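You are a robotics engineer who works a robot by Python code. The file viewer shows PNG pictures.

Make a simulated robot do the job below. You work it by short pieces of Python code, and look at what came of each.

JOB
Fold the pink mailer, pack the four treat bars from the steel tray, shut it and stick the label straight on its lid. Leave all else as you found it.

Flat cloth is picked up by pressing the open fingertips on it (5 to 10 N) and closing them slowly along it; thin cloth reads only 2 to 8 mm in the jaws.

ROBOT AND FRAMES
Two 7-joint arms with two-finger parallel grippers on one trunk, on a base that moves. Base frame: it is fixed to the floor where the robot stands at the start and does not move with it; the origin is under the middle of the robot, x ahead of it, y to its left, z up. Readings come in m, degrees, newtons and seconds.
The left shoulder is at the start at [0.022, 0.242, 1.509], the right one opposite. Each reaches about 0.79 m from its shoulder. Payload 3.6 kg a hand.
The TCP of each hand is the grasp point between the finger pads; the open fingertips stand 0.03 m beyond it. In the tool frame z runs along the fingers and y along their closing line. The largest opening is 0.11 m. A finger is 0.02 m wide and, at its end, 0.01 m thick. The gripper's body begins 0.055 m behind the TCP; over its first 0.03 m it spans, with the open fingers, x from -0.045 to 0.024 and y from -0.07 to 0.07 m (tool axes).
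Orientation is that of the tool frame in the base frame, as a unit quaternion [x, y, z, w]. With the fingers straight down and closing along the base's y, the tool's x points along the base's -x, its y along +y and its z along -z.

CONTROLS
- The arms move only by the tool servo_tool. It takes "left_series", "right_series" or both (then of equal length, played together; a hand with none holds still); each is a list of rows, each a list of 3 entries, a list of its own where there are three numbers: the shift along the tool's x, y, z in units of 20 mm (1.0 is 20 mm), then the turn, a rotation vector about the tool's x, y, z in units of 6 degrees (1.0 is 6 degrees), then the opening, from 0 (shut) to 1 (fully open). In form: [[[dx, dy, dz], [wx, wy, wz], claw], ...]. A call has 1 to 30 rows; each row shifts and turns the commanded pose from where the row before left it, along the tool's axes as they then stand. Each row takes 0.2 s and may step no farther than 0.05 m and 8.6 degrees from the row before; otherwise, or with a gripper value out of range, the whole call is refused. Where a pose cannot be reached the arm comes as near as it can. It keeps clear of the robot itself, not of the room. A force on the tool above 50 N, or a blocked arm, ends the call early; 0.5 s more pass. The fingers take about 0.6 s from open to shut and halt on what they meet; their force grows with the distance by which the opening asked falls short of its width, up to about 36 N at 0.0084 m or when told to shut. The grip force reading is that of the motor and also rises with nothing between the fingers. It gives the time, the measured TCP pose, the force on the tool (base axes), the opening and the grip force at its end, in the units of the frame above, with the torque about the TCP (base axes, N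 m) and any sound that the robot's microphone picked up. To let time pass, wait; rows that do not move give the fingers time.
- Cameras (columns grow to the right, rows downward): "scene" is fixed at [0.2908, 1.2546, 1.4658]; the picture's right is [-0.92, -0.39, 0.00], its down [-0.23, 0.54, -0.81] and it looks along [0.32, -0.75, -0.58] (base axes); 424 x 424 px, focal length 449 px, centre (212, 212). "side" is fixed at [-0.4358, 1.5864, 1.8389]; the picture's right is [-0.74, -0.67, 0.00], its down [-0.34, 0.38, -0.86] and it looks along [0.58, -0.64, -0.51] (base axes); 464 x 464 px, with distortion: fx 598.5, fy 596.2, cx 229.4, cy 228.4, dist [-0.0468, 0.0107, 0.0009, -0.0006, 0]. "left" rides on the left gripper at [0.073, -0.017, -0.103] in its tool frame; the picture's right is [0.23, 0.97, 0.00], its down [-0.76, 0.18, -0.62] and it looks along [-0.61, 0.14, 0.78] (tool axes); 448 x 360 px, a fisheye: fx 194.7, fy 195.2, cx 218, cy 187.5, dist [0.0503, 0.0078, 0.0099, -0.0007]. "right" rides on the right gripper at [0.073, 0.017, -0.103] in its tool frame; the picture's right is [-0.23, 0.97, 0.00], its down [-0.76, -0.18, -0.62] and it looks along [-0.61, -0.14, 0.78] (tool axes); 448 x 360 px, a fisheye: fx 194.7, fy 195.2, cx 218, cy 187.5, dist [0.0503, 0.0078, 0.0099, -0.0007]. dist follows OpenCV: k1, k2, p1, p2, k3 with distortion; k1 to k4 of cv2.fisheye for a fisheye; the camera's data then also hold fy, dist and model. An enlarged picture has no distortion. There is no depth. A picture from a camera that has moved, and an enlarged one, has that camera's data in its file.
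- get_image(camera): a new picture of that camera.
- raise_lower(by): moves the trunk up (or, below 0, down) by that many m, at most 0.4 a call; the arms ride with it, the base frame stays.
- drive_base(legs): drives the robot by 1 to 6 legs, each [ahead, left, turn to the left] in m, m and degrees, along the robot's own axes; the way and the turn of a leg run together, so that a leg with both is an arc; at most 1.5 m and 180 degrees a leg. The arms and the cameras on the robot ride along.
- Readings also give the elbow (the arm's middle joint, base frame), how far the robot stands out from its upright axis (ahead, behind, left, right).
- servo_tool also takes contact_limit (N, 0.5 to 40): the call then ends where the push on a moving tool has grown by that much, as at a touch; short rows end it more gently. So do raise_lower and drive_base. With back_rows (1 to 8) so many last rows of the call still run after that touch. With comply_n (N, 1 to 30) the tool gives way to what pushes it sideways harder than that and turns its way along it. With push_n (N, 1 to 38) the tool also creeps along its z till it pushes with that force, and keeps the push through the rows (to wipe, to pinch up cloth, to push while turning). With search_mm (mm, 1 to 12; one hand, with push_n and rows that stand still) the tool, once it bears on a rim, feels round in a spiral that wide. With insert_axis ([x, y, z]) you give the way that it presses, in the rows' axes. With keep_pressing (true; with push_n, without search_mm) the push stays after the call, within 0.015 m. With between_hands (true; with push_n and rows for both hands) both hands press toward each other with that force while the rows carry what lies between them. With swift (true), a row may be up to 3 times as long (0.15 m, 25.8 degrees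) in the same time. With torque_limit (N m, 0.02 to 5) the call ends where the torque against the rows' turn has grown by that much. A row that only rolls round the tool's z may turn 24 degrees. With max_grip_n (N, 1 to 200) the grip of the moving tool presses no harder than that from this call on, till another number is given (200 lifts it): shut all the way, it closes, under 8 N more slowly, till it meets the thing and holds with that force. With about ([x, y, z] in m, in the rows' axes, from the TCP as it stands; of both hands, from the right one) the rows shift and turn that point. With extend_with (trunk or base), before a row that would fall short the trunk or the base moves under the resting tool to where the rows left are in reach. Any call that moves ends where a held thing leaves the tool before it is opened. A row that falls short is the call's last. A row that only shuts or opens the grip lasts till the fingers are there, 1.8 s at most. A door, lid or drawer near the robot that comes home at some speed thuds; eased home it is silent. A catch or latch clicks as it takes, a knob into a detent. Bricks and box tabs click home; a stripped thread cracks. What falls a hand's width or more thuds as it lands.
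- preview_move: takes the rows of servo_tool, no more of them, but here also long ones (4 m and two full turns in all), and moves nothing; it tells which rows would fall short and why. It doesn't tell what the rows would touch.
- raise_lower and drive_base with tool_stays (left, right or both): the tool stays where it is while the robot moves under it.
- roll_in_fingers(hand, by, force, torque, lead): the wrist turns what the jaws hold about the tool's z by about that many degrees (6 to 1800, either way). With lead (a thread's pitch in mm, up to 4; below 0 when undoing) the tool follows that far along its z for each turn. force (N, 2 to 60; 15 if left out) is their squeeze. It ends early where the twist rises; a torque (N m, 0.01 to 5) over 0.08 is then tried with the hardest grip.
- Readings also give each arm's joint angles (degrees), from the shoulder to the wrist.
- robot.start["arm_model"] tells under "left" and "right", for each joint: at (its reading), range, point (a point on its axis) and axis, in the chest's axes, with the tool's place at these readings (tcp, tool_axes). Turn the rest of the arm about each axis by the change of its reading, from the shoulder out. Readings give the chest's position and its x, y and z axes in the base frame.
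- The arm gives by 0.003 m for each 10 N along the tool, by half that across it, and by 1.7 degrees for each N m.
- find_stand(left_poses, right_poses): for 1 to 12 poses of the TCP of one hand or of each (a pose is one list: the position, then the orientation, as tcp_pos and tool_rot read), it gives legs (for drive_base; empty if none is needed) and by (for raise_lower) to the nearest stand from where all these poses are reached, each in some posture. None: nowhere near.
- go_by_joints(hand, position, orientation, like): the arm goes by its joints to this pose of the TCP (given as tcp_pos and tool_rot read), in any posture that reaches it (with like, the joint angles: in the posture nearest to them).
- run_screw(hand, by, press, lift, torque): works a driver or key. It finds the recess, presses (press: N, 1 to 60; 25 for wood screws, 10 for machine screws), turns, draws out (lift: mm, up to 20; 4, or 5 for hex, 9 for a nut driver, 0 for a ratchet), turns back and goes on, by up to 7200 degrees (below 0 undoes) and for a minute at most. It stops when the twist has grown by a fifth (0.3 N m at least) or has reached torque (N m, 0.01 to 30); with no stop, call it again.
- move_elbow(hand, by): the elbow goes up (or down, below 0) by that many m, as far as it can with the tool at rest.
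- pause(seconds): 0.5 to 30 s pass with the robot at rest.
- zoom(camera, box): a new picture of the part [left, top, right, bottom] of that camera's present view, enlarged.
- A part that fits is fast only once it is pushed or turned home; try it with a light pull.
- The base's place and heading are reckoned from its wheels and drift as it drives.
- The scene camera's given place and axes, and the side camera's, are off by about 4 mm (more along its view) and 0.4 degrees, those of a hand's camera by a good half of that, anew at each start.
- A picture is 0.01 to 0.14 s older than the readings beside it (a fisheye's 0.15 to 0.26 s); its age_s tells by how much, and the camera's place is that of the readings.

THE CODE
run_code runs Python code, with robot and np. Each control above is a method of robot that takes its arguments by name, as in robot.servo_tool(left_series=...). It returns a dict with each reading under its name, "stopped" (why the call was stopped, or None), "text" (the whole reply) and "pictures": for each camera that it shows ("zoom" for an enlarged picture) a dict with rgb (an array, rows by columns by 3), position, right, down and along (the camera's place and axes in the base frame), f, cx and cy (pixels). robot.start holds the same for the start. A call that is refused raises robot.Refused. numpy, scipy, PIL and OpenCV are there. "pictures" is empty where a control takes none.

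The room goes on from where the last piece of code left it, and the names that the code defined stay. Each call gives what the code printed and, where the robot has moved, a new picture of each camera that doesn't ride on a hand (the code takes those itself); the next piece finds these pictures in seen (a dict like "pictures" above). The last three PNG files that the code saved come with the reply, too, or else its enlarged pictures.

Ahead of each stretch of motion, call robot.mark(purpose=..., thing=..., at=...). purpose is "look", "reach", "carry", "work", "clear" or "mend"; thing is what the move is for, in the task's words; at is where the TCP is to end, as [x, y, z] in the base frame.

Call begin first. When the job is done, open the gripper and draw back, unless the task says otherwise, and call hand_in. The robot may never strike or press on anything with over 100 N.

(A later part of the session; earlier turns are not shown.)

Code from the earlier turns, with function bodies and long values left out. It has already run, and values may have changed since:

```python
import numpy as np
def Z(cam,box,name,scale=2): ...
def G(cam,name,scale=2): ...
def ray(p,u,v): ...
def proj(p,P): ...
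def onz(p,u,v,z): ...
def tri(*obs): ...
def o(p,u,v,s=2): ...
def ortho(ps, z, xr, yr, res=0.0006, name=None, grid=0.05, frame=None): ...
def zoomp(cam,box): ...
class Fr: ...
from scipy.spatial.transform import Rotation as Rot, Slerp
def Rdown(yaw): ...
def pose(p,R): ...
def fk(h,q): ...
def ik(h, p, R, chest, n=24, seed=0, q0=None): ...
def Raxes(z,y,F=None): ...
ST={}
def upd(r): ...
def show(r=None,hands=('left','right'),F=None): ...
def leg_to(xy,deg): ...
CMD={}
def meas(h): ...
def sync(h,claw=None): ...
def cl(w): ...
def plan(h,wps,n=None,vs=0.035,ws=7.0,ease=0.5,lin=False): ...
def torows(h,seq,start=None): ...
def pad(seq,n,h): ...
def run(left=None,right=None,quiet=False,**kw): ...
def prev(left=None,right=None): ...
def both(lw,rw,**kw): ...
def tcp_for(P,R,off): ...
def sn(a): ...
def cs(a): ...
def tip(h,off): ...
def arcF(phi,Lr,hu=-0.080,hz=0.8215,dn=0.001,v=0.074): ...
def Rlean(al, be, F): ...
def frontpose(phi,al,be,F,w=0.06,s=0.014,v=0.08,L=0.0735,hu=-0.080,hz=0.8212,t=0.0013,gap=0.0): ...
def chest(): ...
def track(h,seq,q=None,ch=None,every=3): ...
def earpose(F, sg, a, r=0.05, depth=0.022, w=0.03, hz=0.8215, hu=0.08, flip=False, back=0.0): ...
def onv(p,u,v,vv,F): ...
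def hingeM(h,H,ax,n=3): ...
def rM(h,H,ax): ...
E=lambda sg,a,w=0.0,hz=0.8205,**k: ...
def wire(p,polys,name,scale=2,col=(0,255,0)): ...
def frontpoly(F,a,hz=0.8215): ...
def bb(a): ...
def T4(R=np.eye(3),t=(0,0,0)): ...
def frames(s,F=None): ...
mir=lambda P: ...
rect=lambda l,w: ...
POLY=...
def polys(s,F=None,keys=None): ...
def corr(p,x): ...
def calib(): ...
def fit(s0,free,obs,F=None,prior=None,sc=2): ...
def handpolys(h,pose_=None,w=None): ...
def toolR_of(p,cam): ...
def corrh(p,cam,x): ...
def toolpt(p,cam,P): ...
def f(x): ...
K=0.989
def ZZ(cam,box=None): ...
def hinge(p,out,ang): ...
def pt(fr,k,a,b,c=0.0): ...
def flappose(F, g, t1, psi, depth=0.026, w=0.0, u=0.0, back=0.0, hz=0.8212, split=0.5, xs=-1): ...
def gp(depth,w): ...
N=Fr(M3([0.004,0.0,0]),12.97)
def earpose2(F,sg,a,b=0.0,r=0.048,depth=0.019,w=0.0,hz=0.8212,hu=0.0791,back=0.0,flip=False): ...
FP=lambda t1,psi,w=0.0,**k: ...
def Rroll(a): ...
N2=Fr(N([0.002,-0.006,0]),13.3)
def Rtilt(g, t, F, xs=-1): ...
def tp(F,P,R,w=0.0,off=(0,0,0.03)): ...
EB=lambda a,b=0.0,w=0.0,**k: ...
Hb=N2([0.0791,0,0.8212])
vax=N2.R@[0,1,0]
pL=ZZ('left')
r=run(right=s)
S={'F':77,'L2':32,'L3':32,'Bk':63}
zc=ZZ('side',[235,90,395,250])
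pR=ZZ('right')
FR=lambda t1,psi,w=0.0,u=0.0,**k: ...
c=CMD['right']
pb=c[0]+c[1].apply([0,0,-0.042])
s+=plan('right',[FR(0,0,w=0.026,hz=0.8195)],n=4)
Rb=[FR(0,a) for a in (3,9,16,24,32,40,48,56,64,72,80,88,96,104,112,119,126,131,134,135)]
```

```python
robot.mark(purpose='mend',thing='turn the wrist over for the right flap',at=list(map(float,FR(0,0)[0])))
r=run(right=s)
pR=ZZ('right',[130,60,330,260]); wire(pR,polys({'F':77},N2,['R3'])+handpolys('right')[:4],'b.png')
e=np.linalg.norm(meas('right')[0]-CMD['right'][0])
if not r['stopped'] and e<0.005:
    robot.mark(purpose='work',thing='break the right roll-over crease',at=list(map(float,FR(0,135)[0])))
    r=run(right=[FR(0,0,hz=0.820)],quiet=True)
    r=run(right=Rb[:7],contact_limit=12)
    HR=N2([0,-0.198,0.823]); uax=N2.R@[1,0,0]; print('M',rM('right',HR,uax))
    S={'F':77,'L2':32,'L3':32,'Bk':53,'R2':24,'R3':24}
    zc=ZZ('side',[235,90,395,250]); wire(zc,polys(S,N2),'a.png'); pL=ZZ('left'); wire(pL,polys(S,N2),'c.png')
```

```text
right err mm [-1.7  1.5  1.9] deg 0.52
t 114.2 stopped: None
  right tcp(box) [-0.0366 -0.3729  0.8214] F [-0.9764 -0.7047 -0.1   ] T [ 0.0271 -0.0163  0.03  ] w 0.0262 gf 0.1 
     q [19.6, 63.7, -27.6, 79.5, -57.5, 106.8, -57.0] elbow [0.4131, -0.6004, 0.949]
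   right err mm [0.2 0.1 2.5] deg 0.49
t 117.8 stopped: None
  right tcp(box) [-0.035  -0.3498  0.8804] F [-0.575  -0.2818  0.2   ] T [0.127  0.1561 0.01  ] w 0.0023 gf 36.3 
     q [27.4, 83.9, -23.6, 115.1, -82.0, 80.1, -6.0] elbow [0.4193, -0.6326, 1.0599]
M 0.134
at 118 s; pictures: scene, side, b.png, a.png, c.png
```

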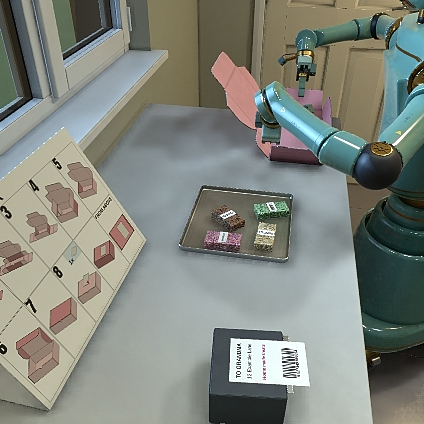

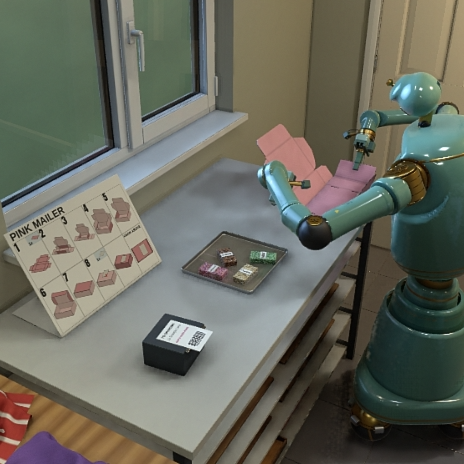

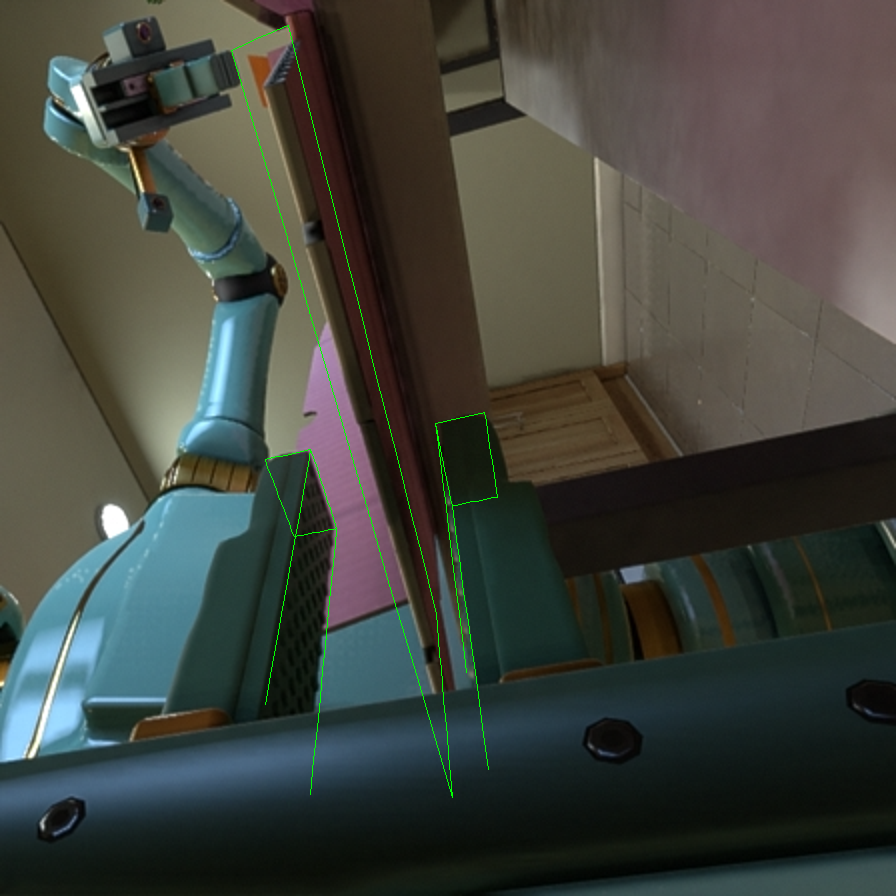

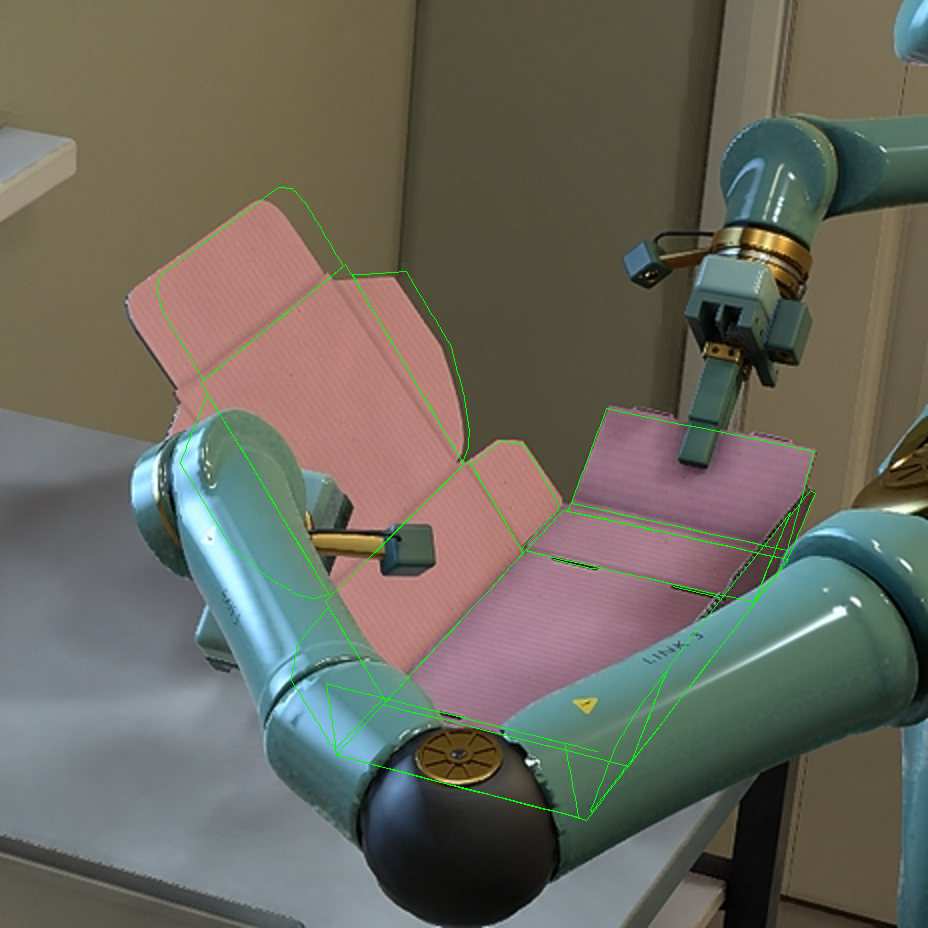

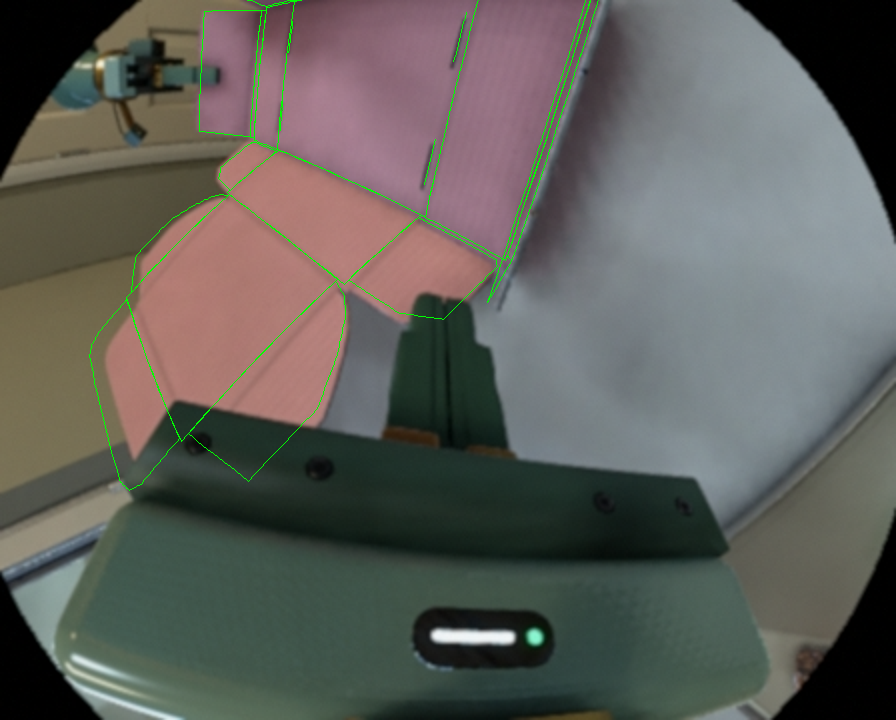

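```python
r=robot.raise_lower(by=0.12,tool_stays='both'); show(r,F=N2); print(ST['chest position'],[l for l in r['text'].split('\n') if 'reach' in l])
for h in('left','right'): print(h,(meas(h)[0]-CMD[h][0])@N2.R)
sync('left');sync('right')
sq=Rb[7:]; r1=robot.preview_move(right_series=torows('right',sq))['text']; print(r1)
if 'every row' in r1:
    r=run(right=sq,contact_limit=12); print('M',rM('right',HR,uax))
    if not r['stopped']:
        r=run(right=[FR(0,a) for a in (131,124,116,108,100,92,84)]+[FR(0,78,w=0.015),FR(0,76,w=0.04),FR(0,76,w=0.06)])
    S={'F':77,'L2':30,'L3':30,'Bk':50,'R2':32,'R3':32}
    zc=ZZ('side',[235,90,395,250]); wire(zc,polys(S,N2),'a.png'); pL=ZZ('left'); wire(pL,polys(S,N2),'c.png'); pR=ZZ('right'); wire(pR,polys(S,N2),'b.png')
```

```text
t 120.3 stopped: None
  left tcp(box) [0.0765 0.2505 0.9364] F [-0.7661  1.1059 -0.1   ] T [0.   0.   0.01] w 0.0001 gf 0.0 
     q [59.1, 53.0, -64.4, 96.0, 126.3, -71.6, 47.5] elbow [0.2839, 0.3894, 1.101]
  right tcp(box) [-0.0009 -0.2489  0.8796] F [ 0.1946 -0.046   0.1   ] T [ 0.1416  0.1207 -0.03  ] w 0.0023 gf 36.0 
     q [27.0, 65.2, -36.7, 96.0, -95.7, 81.5, -15.4] elbow [0.408, -0.6027, 1.087]
[0.2026, -0.1184, 1.2195] []
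left [-0.0035  0.0013  0.0002]
right [-0.0009  0.001   0.0017]
every row is in reach
   right err mm [ 0.2 -0.2 -0.8] deg 0.46
t 125.5 stopped: None
  right tcp(box) [-0.0364 -0.2467  0.8783] F [ 0.6722 -0.6619  0.9   ] T [0.0846 0.1041 0.01  ] w 0.0023 gf 36.2 
     q [88.8, 20.1, -119.0, 100.7, -158.2, 134.1, 36.6] elbow [0.5833, -0.3674, 1.1601]
M 0.169
   right err mm [-0.6  0.3 -0. ] deg 0.63
t 127.5 stopped: None
  right tcp(box) [-0.0362 -0.3178  0.8958] F [-0.1193 -0.0759  0.4   ] T [ 0.0076 -0.0119 -0.01  ] w 0.0601 gf 0.1 
     q [77.1, 67.4, -92.4, 113.7, -117.1, 75.6, 23.0] elbow [0.4705, -0.5909, 1.1669]
at 128 s; pictures: scene, side, a.png, c.png, b.png
```

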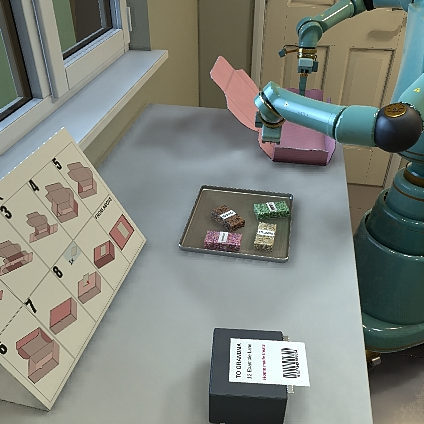

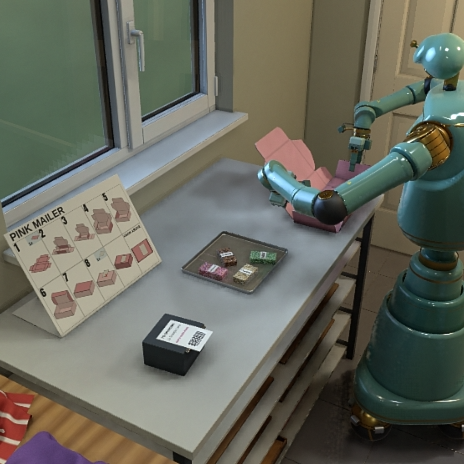

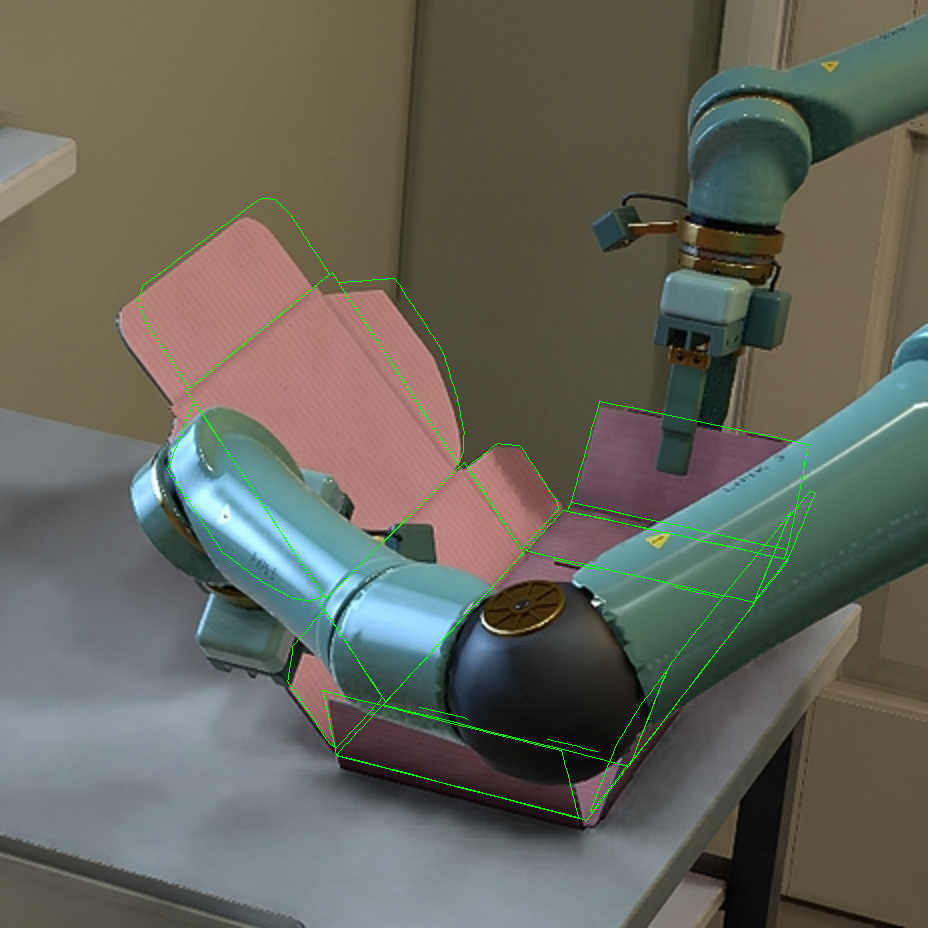

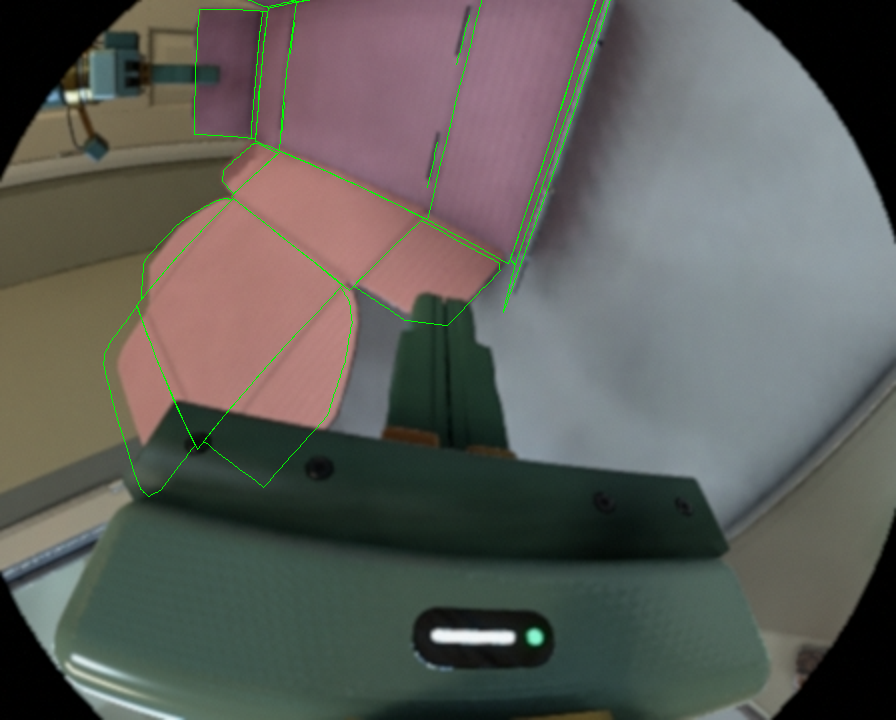

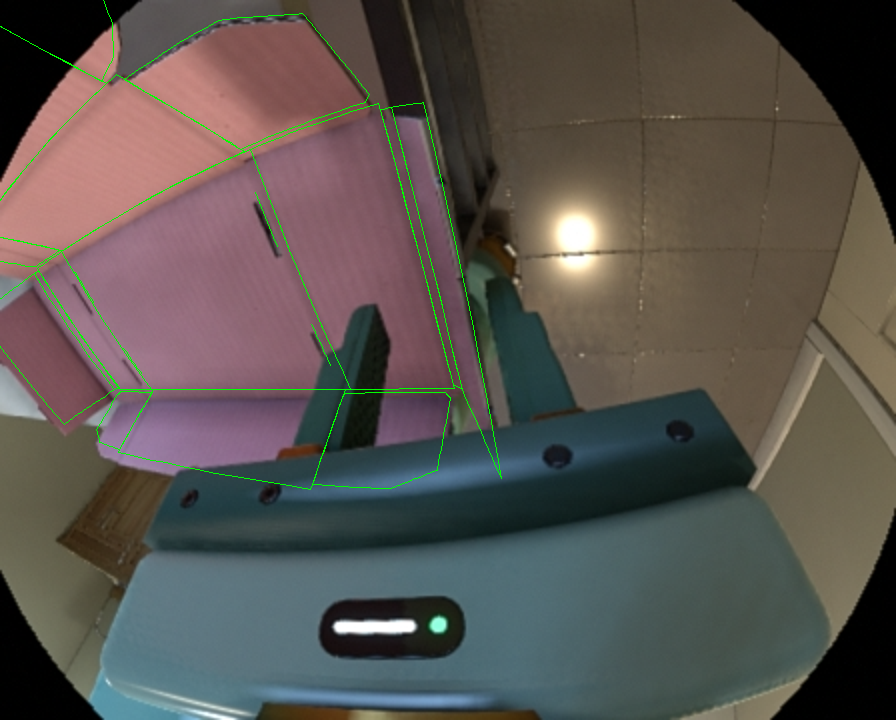

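```python
pR=ZZ('right',[0,0,280,230]); pL=ZZ('left',[40,0,320,230]); za=ZZ('scene',[200,40,350,190])
wire(pR,[],'a.png'); wire(pL,[],'b.png'); wire(za,[],'c.png')
```

```text
at 128 s; pictures: a.png, b.png, c.png
```

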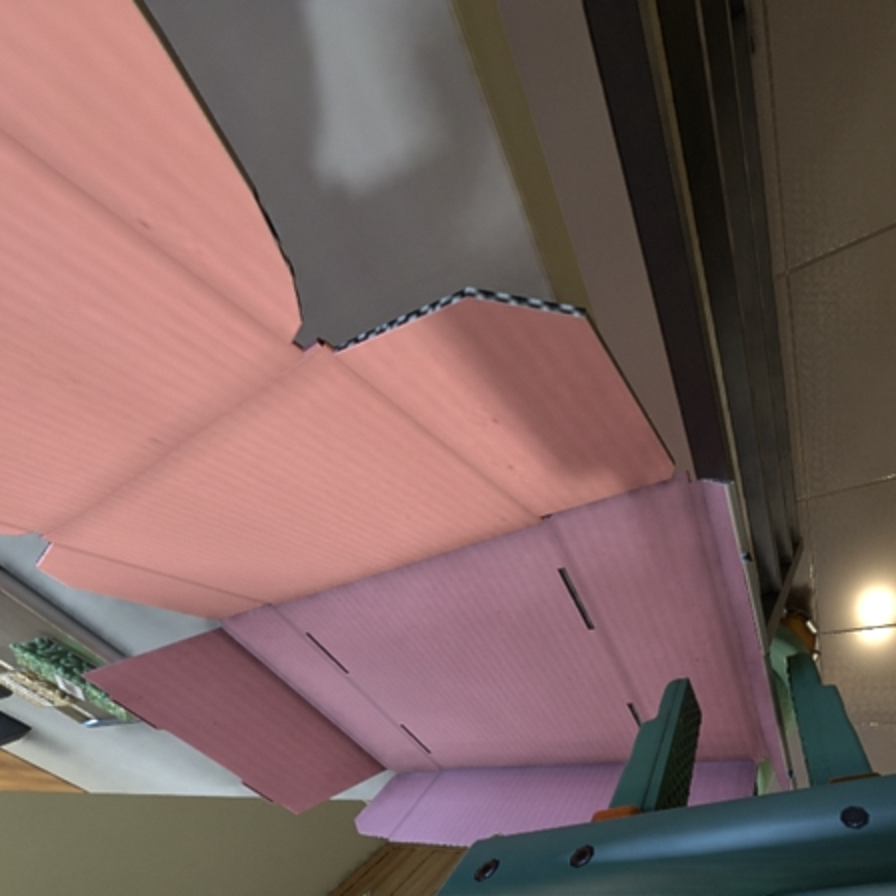

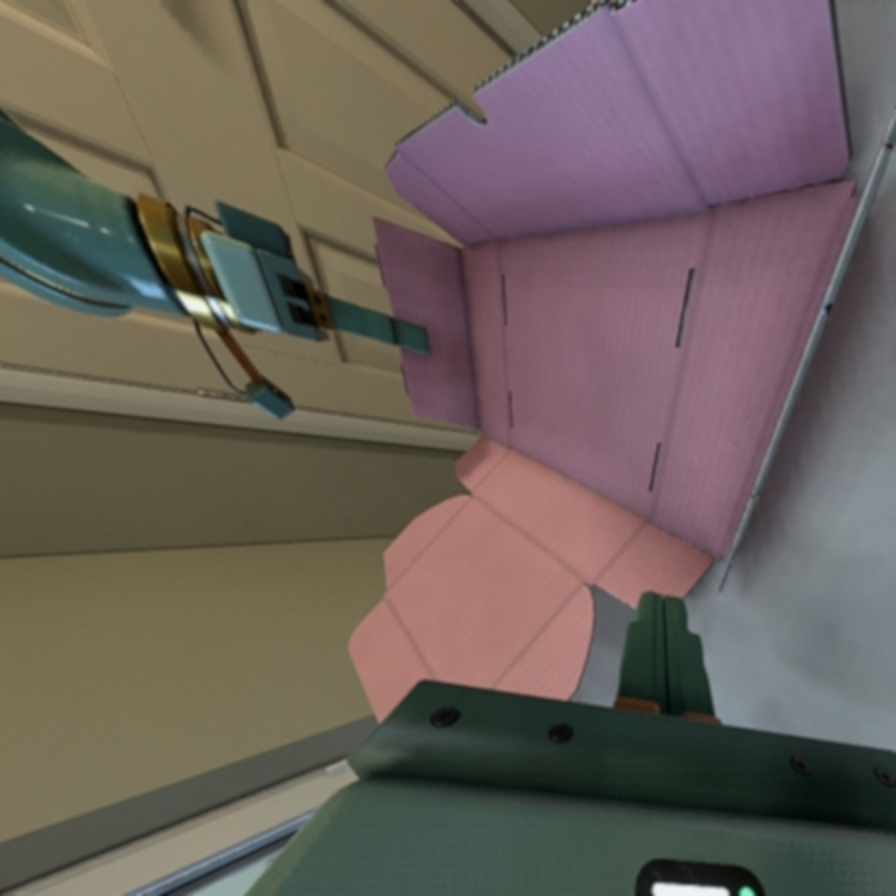

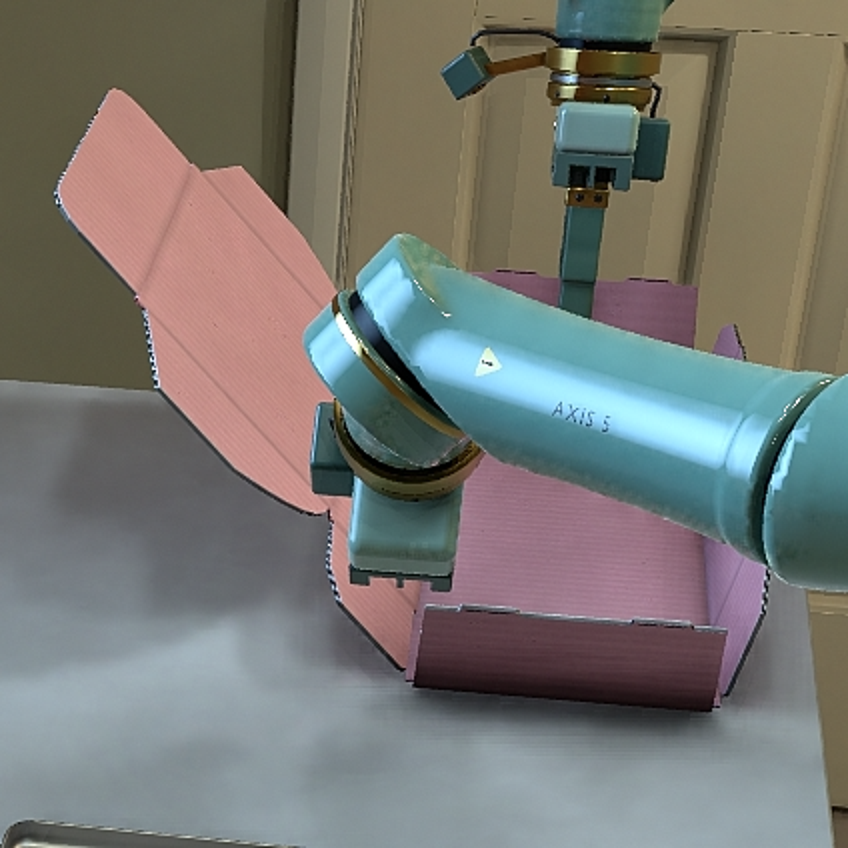

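```python
c=0.0012
obs=[(pR,'base',(0.058,-0.118,c),(561,569)),(pR,'base',(0.026,-0.118,c),(591,629)),(pR,'base',(-0.026,-0.118,c),(629,703)),(pR,'base',(0.058,0.118,c),(307,633)),(pR,'base',(0.026,0.118,c),(348,673)),(pR,'base',(-0.026,0.118,c),(402,725)),(pR,'base',(-0.058,0.118,c),(431,752)),
(pR,'eBR',(0.051,0.067,0),(470,292)),(pR,'eBR',(0.076,0.054,0),(586,312)),(pR,'Bk',(0.074,-0.12,0),(321,342)),(pR,'L3',(0.072,-0.074,0),(86,676)),(pR,'L3',(0.072,0.074,0),(298,812)),(pR,'R3',(0.072,0.074,0),(730,483)),
(pL,'base',(-0.058,0.118,c),(692,268)),(pL,'base',(-0.026,0.118,c),(679,347)),(pL,'base',(0.026,0.118,c),(659,443)),(pL,'base',(0.058,0.118,c),(651,491)),(pL,'base',(-0.058,-0.118,c),(504,274)),(pL,'base',(0.058,-0.118,c),(511,428)),(pL,'F',(0.073,-0.12,0),(607,3)),(pL,'F',(0.073,0.12,0),(397,147)),(pL,'R3',(0.072,-0.074,0),(373,217)),(pL,'L3',(0.072,-0.074,0),(721,590)),
(za,'L3',(0.072,-0.074,0),(425,606)),(za,'L3',(0.072,0.074,0),(727,630)),(za,'dL',(0.0655,-0.126,0),(156,386)),(za,'dR',(0.0655,0.126,0),(241,166)),(za,'eBL',(0.076,-0.054,0),(337,601)),(za,'R3',(0.072,-0.074,0),(696,286)),(za,'lid',(0.156,0.112,0),(137,296))]
S=fit({'F':77,'L2':30,'L3':30,'Bk':50,'R2':32,'R3':32},['x','y','yaw','F','Bk','lid','L1','L2','L3','R1','R2','R3','eBR'],obs,F=N2,prior={'L1':3,'R1':3,'L2':10,'L3':10,'R2':10,'R3':10})
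wire(pR,polys(S,N2),'a.png'); wire(za,polys(S,N2),'c.png')
from matplotlib.path import Path
```

```text
{'x': -0.0052, 'y': 0.0007, 'yaw': 0.5, 'F': 78.4, 'Bk': 46.8, 'lid': -1.5, 'L1': 3.6, 'L2': 26.7, 'L3': 25.0, 'R1': -1.5, 'R2': 32.2, 'R3': 33.1, 'eBR': -0.3}
res mm [ 2.1  2.7  2.1 12.6 11.9 10.6  9.6  2.9  2.7  3.4 13.5  9.   1.8  1.4  1.   1.2  0.5  1.7  3.7  2.8  3.6  6.3  5.1  2.4  2.8  3.   1.   4.8  2.6
  2. ]
Traceback (most recent call last):
  File "code70", line 9, in <module>
    from matplotlib.path import Path
ModuleNotFoundError: No module named 'matplotlib'
at 128 s; pictures: a.png, c.png
```

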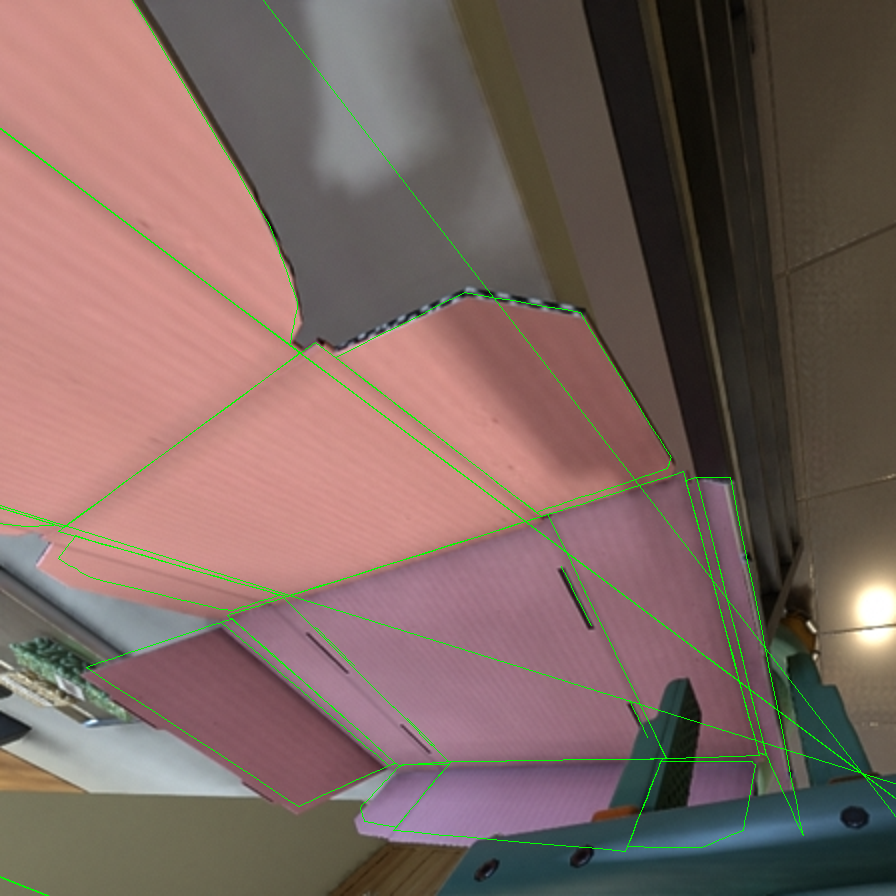

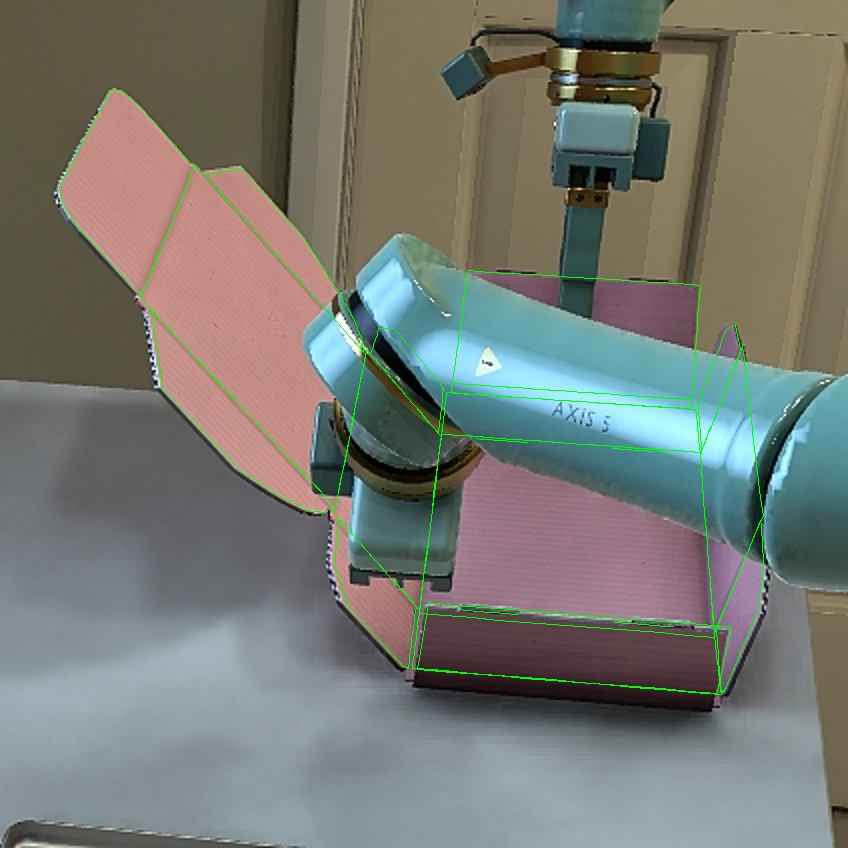

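```python
obs=[x for x in obs if x[0] is not pR]+[(za,'L1',(0.073,-0.08,-c),(406,684)),(za,'L1',(0.073,0.08,-c),(719,709))]
S=fit({'F':77,'L2':30,'L3':30,'Bk':50,'R2':32,'R3':32},['x','y','yaw','F','Bk','lid','L2','L3','R2','R3'],obs,F=N2,prior={'L2':10,'L3':10,'R2':10,'R3':10})
wire(pL,polys(S,N2),'a.png'); wire(za,polys(S,N2),'c.png')
def boxpts(lo,hi,st):
    ax=[np.linspace(a,b,max(2,int(np.ceil((b-a)/st))+1)) for a,b in zip(lo,hi)]
    G_=np.stack(np.meshgrid(*ax,indexing='ij'),-1).reshape(-1,3)
    m=np.zeros(len(G_),bool)
    for i in range(3): m|=np.isclose(G_[:,i],lo[i])|np.isclose(G_[:,i],hi[i])
    return G_[m]
from functools import lru_cache
@lru_cache(None)
def handpts(h,w):
    g=-1 if h=='left' else 1; P={}
    for nm,sg in(('f+',1),('f-',-1)):
        a=np.vstack([boxpts((-.01,w/2,0.008),(.01,w/2+.01,.03),0.002),boxpts((-.01,w/2,-0.042),(.01,w/2+.015,0.008),0.0025),boxpts((-.013,w/2,-0.055),(.013,w/2+.016,-0.042),0.004)]); P[nm]=a*[1,sg,1]
    P['body']=np.vstack([boxpts((-.024,-.058,-.108),(.024,.058,-.055),0.005),boxpts((-.045,-.018,-.112),(-.024,.018,-.072),0.005)])
    P['cam']=np.vstack([boxpts((.062,g*.017-.018,-.135),(.102,g*.017+.018,-.094),0.006),boxpts((.03,g*.012-.008,-.14),(.07,g*.012+.008,-.12),0.006)])
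    th=np.linspace(0,2*np.pi,40,endpoint=False)
    P['wrist']=np.vstack([np.stack([r_*np.cos(th),r_*np.sin(th),np.full(40,z)],1) for r_,z in[(.036,z) for z in np.arange(-.11,-.14,-.006)]+[(.045,z) for z in np.arange(-.14,-.24,-.007)]])
    return P
def poly2d(Q,P):
    P=np.array(P)*K; A=P; Bn=np.roll(P,-1,0); d=np.full(len(Q),1e9); ins=np.zeros(len(Q),bool)
    for a,b in zip(A,Bn):
        t=np.clip(((Q-a)@(b-a))/((b-a)@(b-a)),0,1); d=np.minimum(d,np.linalg.norm(Q-a-t[:,None]*(b-a),axis=1))
        ins^=((a[1]>Q[:,1])!=(b[1]>Q[:,1]))&(Q[:,0]<(b[0]-a[0])*(Q[:,1]-a[1])/(b[1]-a[1]+1e-15)+a[0])
    return np.where(ins,0,d)
def clear(h,ps,s,F,skip=(),lim=0.008):
    p,R,c_=ps; fr=frames(s,F); out=[]
    for nm,P in handpts(h,round(c_*0.11,3)).items():
        W=R.apply(P)+p
        Wn=N.inv(W); on=(Wn[:,0]>-0.138)&(Wn[:,1]>-0.165)
        if on.any() and W[on,2].min()-0.820<lim: out.append((nm,'table',round((W[on,2].min()-0.820)*1000,1)))
        for k,Pl in POLY.items():
            if k in skip: continue
            Q=(W-fr[k][:3,3])@fr[k][:3,:3]; m=np.abs(Q[:,2])<lim+0.002
            if not m.any(): continue
            d=np.hypot(poly2d(Q[m,:2],Pl),np.maximum(np.abs(Q[m,2])-0.0012,0)).min()
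            if d<lim: out.append((nm,k,round(d*1000,1)))
    return [(a,b,float(c)) for a,b,c in out]
def hh(pl_,pr_):
    from scipy.spatial import cKDTree
    A=np.vstack([pl_[1].apply(P)+pl_[0] for P in handpts('left',round(pl_[2]*.11,3)).values()]); Bq=np.vstack([pr_[1].apply(P)+pr_[0] for P in handpts('right',round(pr_[2]*.11,3)).values()])
    return round(float(cKDTree(A).query(Bq)[0].min()),3)
def pushpose(h,s,F,k,ab,R,gap=0.0,w=0.0,off=(0,0,0.03),parts=('f+','f-'),side=-1):
    # fingertip aimed at panel k's point ab, backed off along the panel's outer normal until it just touches
    fr=frames(s,F); n=side*fr[k][:3,2]; p=tcp_for(pt(fr,k,*ab),R,off)
    W=np.vstack([R.apply(handpts(h,round(w,3))[q]) for q in parts])+p; Q=(W-fr[k][:3,3])@fr[k][:3,:3]
    m=poly2d(Q[:,:2],POLY[k])<0.0005; d=(side*Q[m,2]).min()
    return [p+n*(0.0012-d+gap),R,cl(w)]
```

```text
{'x': -0.0043, 'y': 0.0005, 'yaw': 0.7, 'F': 77.8, 'Bk': 45.0, 'lid': 1.6, 'L2': 26.6, 'L3': 31.5, 'R2': 29.6, 'R3': 30.5}
res mm [1.9 0.7 1.3 0.3 1.3 2.7 3.  1.7 0.6 3.6 1.3 1.3 2.8 1.5 3.6 2.5 2.  3.8 3. ]
at 128 s; pictures: a.png, c.png
```

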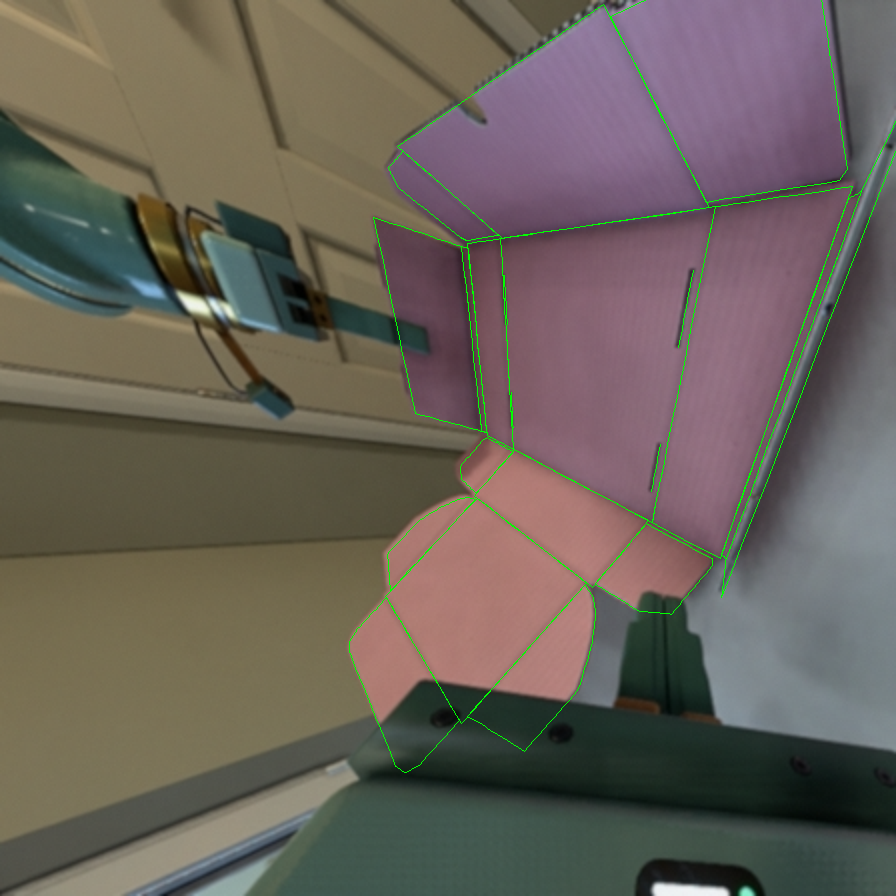

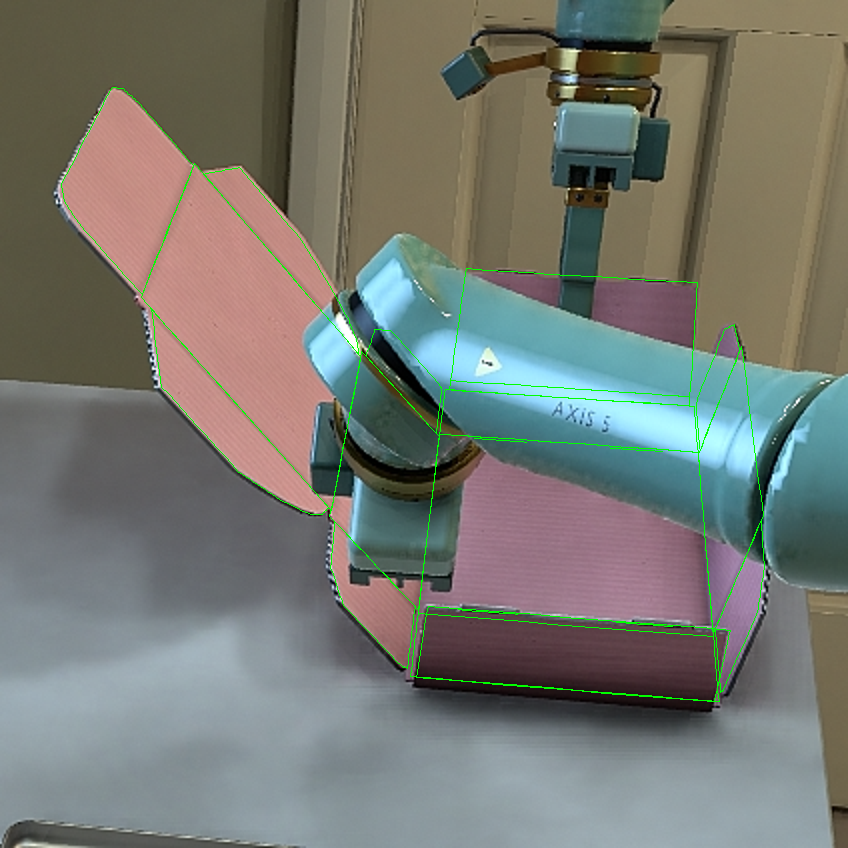

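```python
N3=Fr(N2([S['x'],S['y'],0]),N2.deg+S['yaw']); S.update(x=0,y=0,yaw=0,Bk=46,lid=0)
RV=Rtilt(-1,0,N3,xs=1)
Rp=plan('right',[FR(0,76,w=0.06,back=0.04),tp(N3,[-0.005,-0.14,0.905],RV,0.08),tp(N3,[-0.01,-0.055,0.865],RV,0.10),tp(N3,[-0.01,-0.05,0.8245],RV,0.10)],vs=0.03)
RL45=Rtilt(1,45,N3)
def earpush(h,k,be,wall,R,e=0.052,r_=0.035,gap=0.0,F=None,S_=None):
    s={**(S_ or S),k:be,('Bk' if k[1]=='B' else 'F'):wall}; sg=1 if POLY[k][0][1]>0 else -1
    return pushpose(h,s,F or N3,k,(e,sg*r_),R,gap=gap),s
BE=[0,8,18,30,42,54,66,78,90,102,114,126,137,146,152]
sw=[earpush('left','eBL',b,np.interp(b,[0,18,60,100,150],[46,56,54,47,40]),RL45,e=0.055,r_=np.interp(b,[0,50,150],[0.042,0.03,0.025])) for b in BE]
p0,_=earpush('left','eBL',0,46,RL45,e=0.055,r_=0.042,gap=0.008)
pa=[p0[0]+N3.R@[0.0,0.045,0.03],RL45,0.0]
Lp=plan('left',[pa,p0],vs=0.025)
for x in Rp: print('R',clear('right',x,S,N3))
for x in Lp: print('L',N3.inv(x[0]+x[1].apply([0,0,.03])),clear('left',x,S,N3))
for x,s_ in sw: print('sw',s_['eBL'],N3.inv(x[0]+x[1].apply([0,0,.03])),clear('left',x,s_,N3,skip=('eBL',)),hh(x,Rp[-1]))
prev(Lp+[x for x,_ in sw],Rp)
```

```text
R []
R []
R []
R []
R []
R []
R []
R []
R []
R []
R []
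R [('f+', 'table', 4.5), ('f+', 'base', 2.0), ('f-', 'table', 4.5), ('f-', 'base', 2.0)]
L [0.0937 0.2266 0.9054] []
L [0.107  0.2244 0.8922] []
L [0.1204 0.2218 0.8774] []
L [0.1314 0.2193 0.8627] []
L [0.1381 0.2164 0.8493] []
L [0.1401 0.2031 0.838 ] []
L [0.1387 0.186  0.8294] [('f+', 'table', 2.3)]
L [0.1364 0.1731 0.8238] [('f+', 'table', -3.3), ('f-', 'table', 3.8), ('f-', 'eBL', 7.1)]
sw 0 [0.1306 0.1731 0.8293] [('f+', 'table', 2.2)] 0.194
sw 8 [0.1187 0.1762 0.84  ] [] 0.189
sw 18 [0.1036 0.1773 0.8498] [] 0.181
sw 30 [0.0896 0.1751 0.8559] [] 0.173
sw 42 [0.0767 0.1692 0.8616] [] 0.162
sw 54 [0.0673 0.1621 0.8661] [] 0.151
sw 66 [0.061  0.1524 0.8712] [] 0.139
sw 78 [0.0574 0.1404 0.8754] [] 0.126
sw 90 [0.0565 0.127  0.878 ] [] 0.113
sw 102 [0.0577 0.1158 0.8787] [] 0.103
sw 114 [0.0602 0.1043 0.8776] [] 0.095
sw 126 [0.0645 0.0931 0.8745] [] 0.088
sw 137 [0.0699 0.0837 0.8697] [] 0.085
sw 146 [0.0745 0.0775 0.8651] [] 0.085
sw 152 [0.0769 0.0746 0.8624] [] 0.085
preview left 23 every row is in reach
preview right 12 every row is in reach
at 128 s; pictures: scene, side
```

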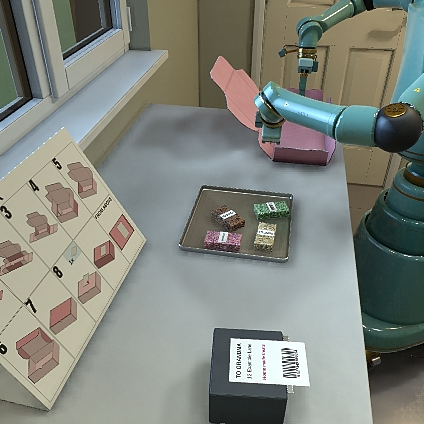

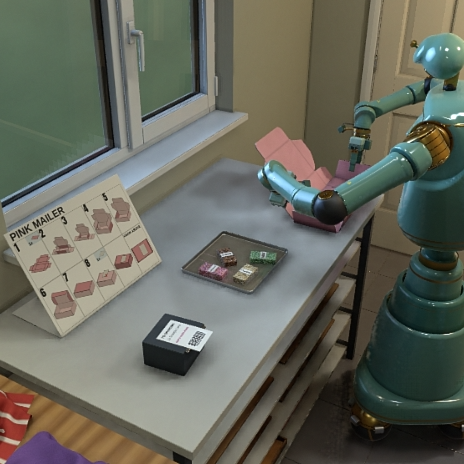

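```python
RL50=Rtilt(1,50,N3)
sw=[earpush('left','eBL',b,np.interp(b,[0,18,60,100,150],[45,56,54,47,40]),RL50,e=np.interp(b,[0,40],[0.061,0.055]),r_=np.interp(b,[0,50,150],[0.052,0.032,0.025])) for b in BE]
p0=[sw[0][0][0]+N3.R@[0.013,0,0],RL50,0.0]
pa=[p0[0]+N3.R@[0.0,0.045,0.028],RL50,0.0]
Lp=plan('left',[pa,p0],vs=0.025)
S44={**S,'Bk':43}
for x in Lp: print('L',N3.inv(x[0]+x[1].apply([0,0,.03])),clear('left',x,S44,N3))
for x,s_ in sw[:4]: print('sw',s_['eBL'],N3.inv(x[0]+x[1].apply([0,0,.03])),clear('left',x,s_,N3,skip=('eBL',)))
ok=all(c_[2]>2 for x in Lp for c_ in clear('left',x,S44,N3))
if ok:
    robot.mark(purpose='reach',thing='back left ear; right hand holds the base',at=list(map(float,p0[0])))
    r=run(Lp,Rp)
    r=run(right=[CMD['right']]*6,push_n=12,keep_pressing=True)
    pL=ZZ('left'); wire(pL,polys(S,N3)+handpolys('left')[:4],'a.png'); za=ZZ('scene',[200,40,350,190]); wire(za,polys(S,N3),'c.png')
```

```text
L [0.0979 0.2294 0.9071] []
L [0.1161 0.2292 0.896 ] []
L [0.1326 0.2268 0.8834] []
L [0.1434 0.224  0.8707] []
L [0.1472 0.2131 0.8588] []
L [0.1462 0.1942 0.8492] []
L [0.1433 0.179  0.8428] []
sw 0 [0.1303 0.179  0.8428] []
sw 8 [0.1191 0.18   0.8507] []
sw 18 [0.1026 0.1788 0.8589] []
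sw 30 [0.0897 0.1749 0.8621] []
   left err mm [1.4 0.1 2.3] deg 0.34
   right err mm [ 1.   0.2 -1.9] deg 0.62
t 130.3 stopped: None
  left tcp(box) [0.0969 0.106  0.8644] F [ 0.2494 -0.2604 -0.4   ] T [0.0217 0.0054 0.02  ] w 0.0001 gf 0.1 
     q [56.3, 34.9, -62.5, 69.5, 127.8, -70.9, 32.5] elbow [0.342, 0.3252, 1.0518]
  right tcp(box) [-0.0506 -0.1496  0.8526] F [ 0.5857 -0.1304  0.    ] T [0.0141 0.0173 0.    ] w 0.1001 gf 0.0 
     q [75.8, 33.2, -98.0, 110.5, -142.7, 94.4, 51.4] elbow [0.5575, -0.4384, 1.1123]
   right err mm [ 0.9  1.3 -0.6] deg 0.51
t 131.7 stopped: None
  right tcp(box) [-0.0507 -0.1485  0.8539] F [ 0.3246 -2.2237 11.7   ] T [0.0488 0.0813 0.04  ] w 0.0996 gf 0.2 
     q [75.4, 33.4, -97.8, 110.4, -142.6, 93.8, 51.3] elbow [0.5559, -0.4364, 1.111]
at 132 s; pictures: scene, side, a.png, c.png
```

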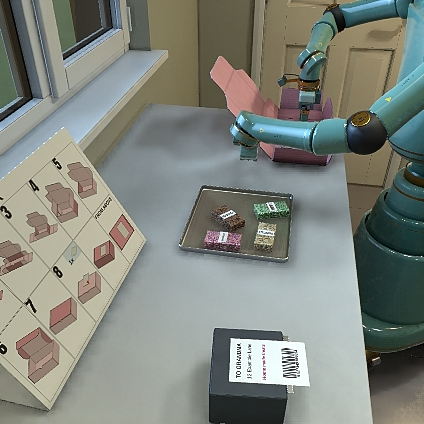

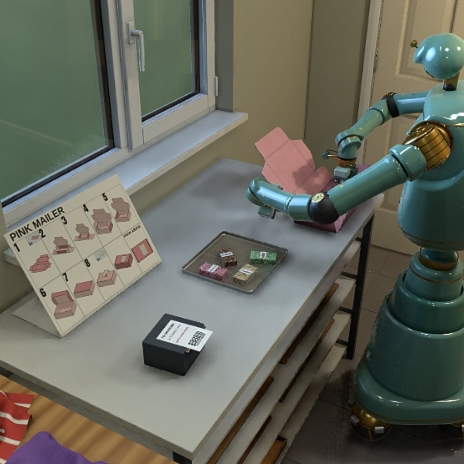

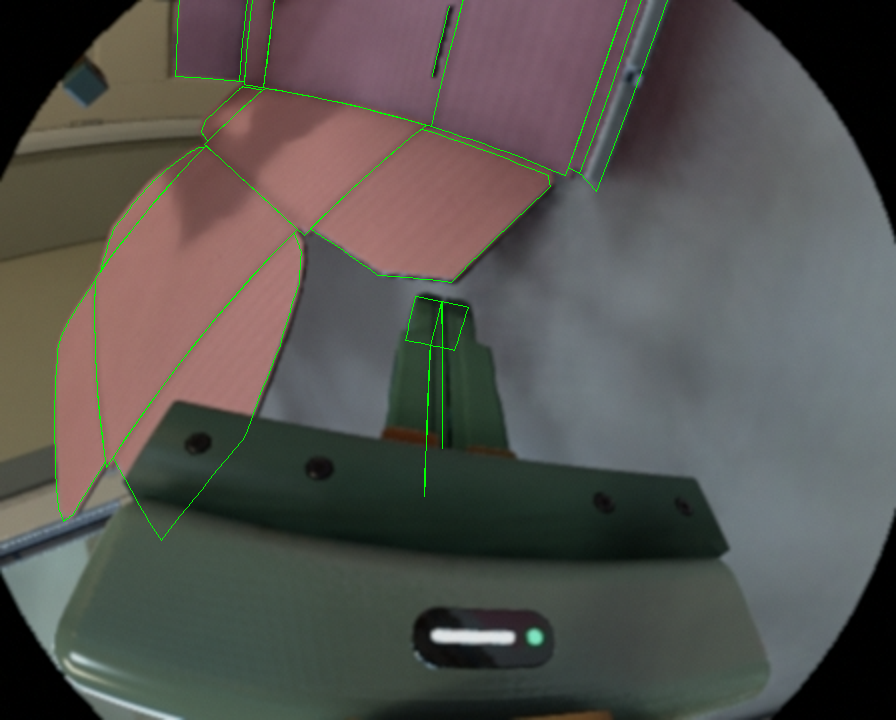

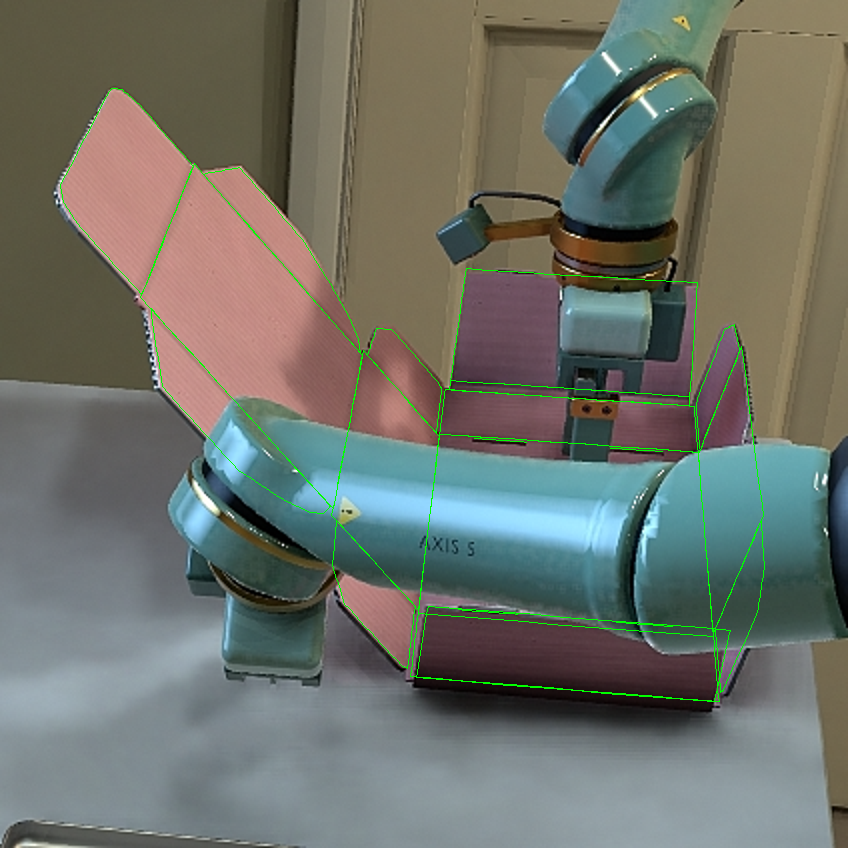

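```python
robot.mark(purpose='work',thing='fold in the back left ear',at=list(map(float,sw[-1][0][0])))
r=run(left=[x for x,_ in sw[:10]]+[sw[9][0]])
s_=sw[9][1]
pL=ZZ('left'); wire(pL,polys(s_,N3),'a.png'); za=ZZ('scene',[200,40,350,190]); wire(za,polys(s_,N3),'c.png'); pR=ZZ('right'); wire(pR,polys(s_,N3),'b.png')
```

```text
left err mm [0.4 1.5 0.5] deg 0.48
t 134.3 stopped: None
  left tcp(box) [0.0126 0.0414 0.8991] F [0.2821 0.347  0.7   ] T [ 0.0098 -0.0022  0.04  ] w 0.0001 gf 0.0 
     q [54.8, 41.8, -68.6, 99.0, 110.7, -57.0, 53.8] elbow [0.3175, 0.3485, 1.0569]
at 134 s; pictures: scene, side, a.png, c.png, b.png
```

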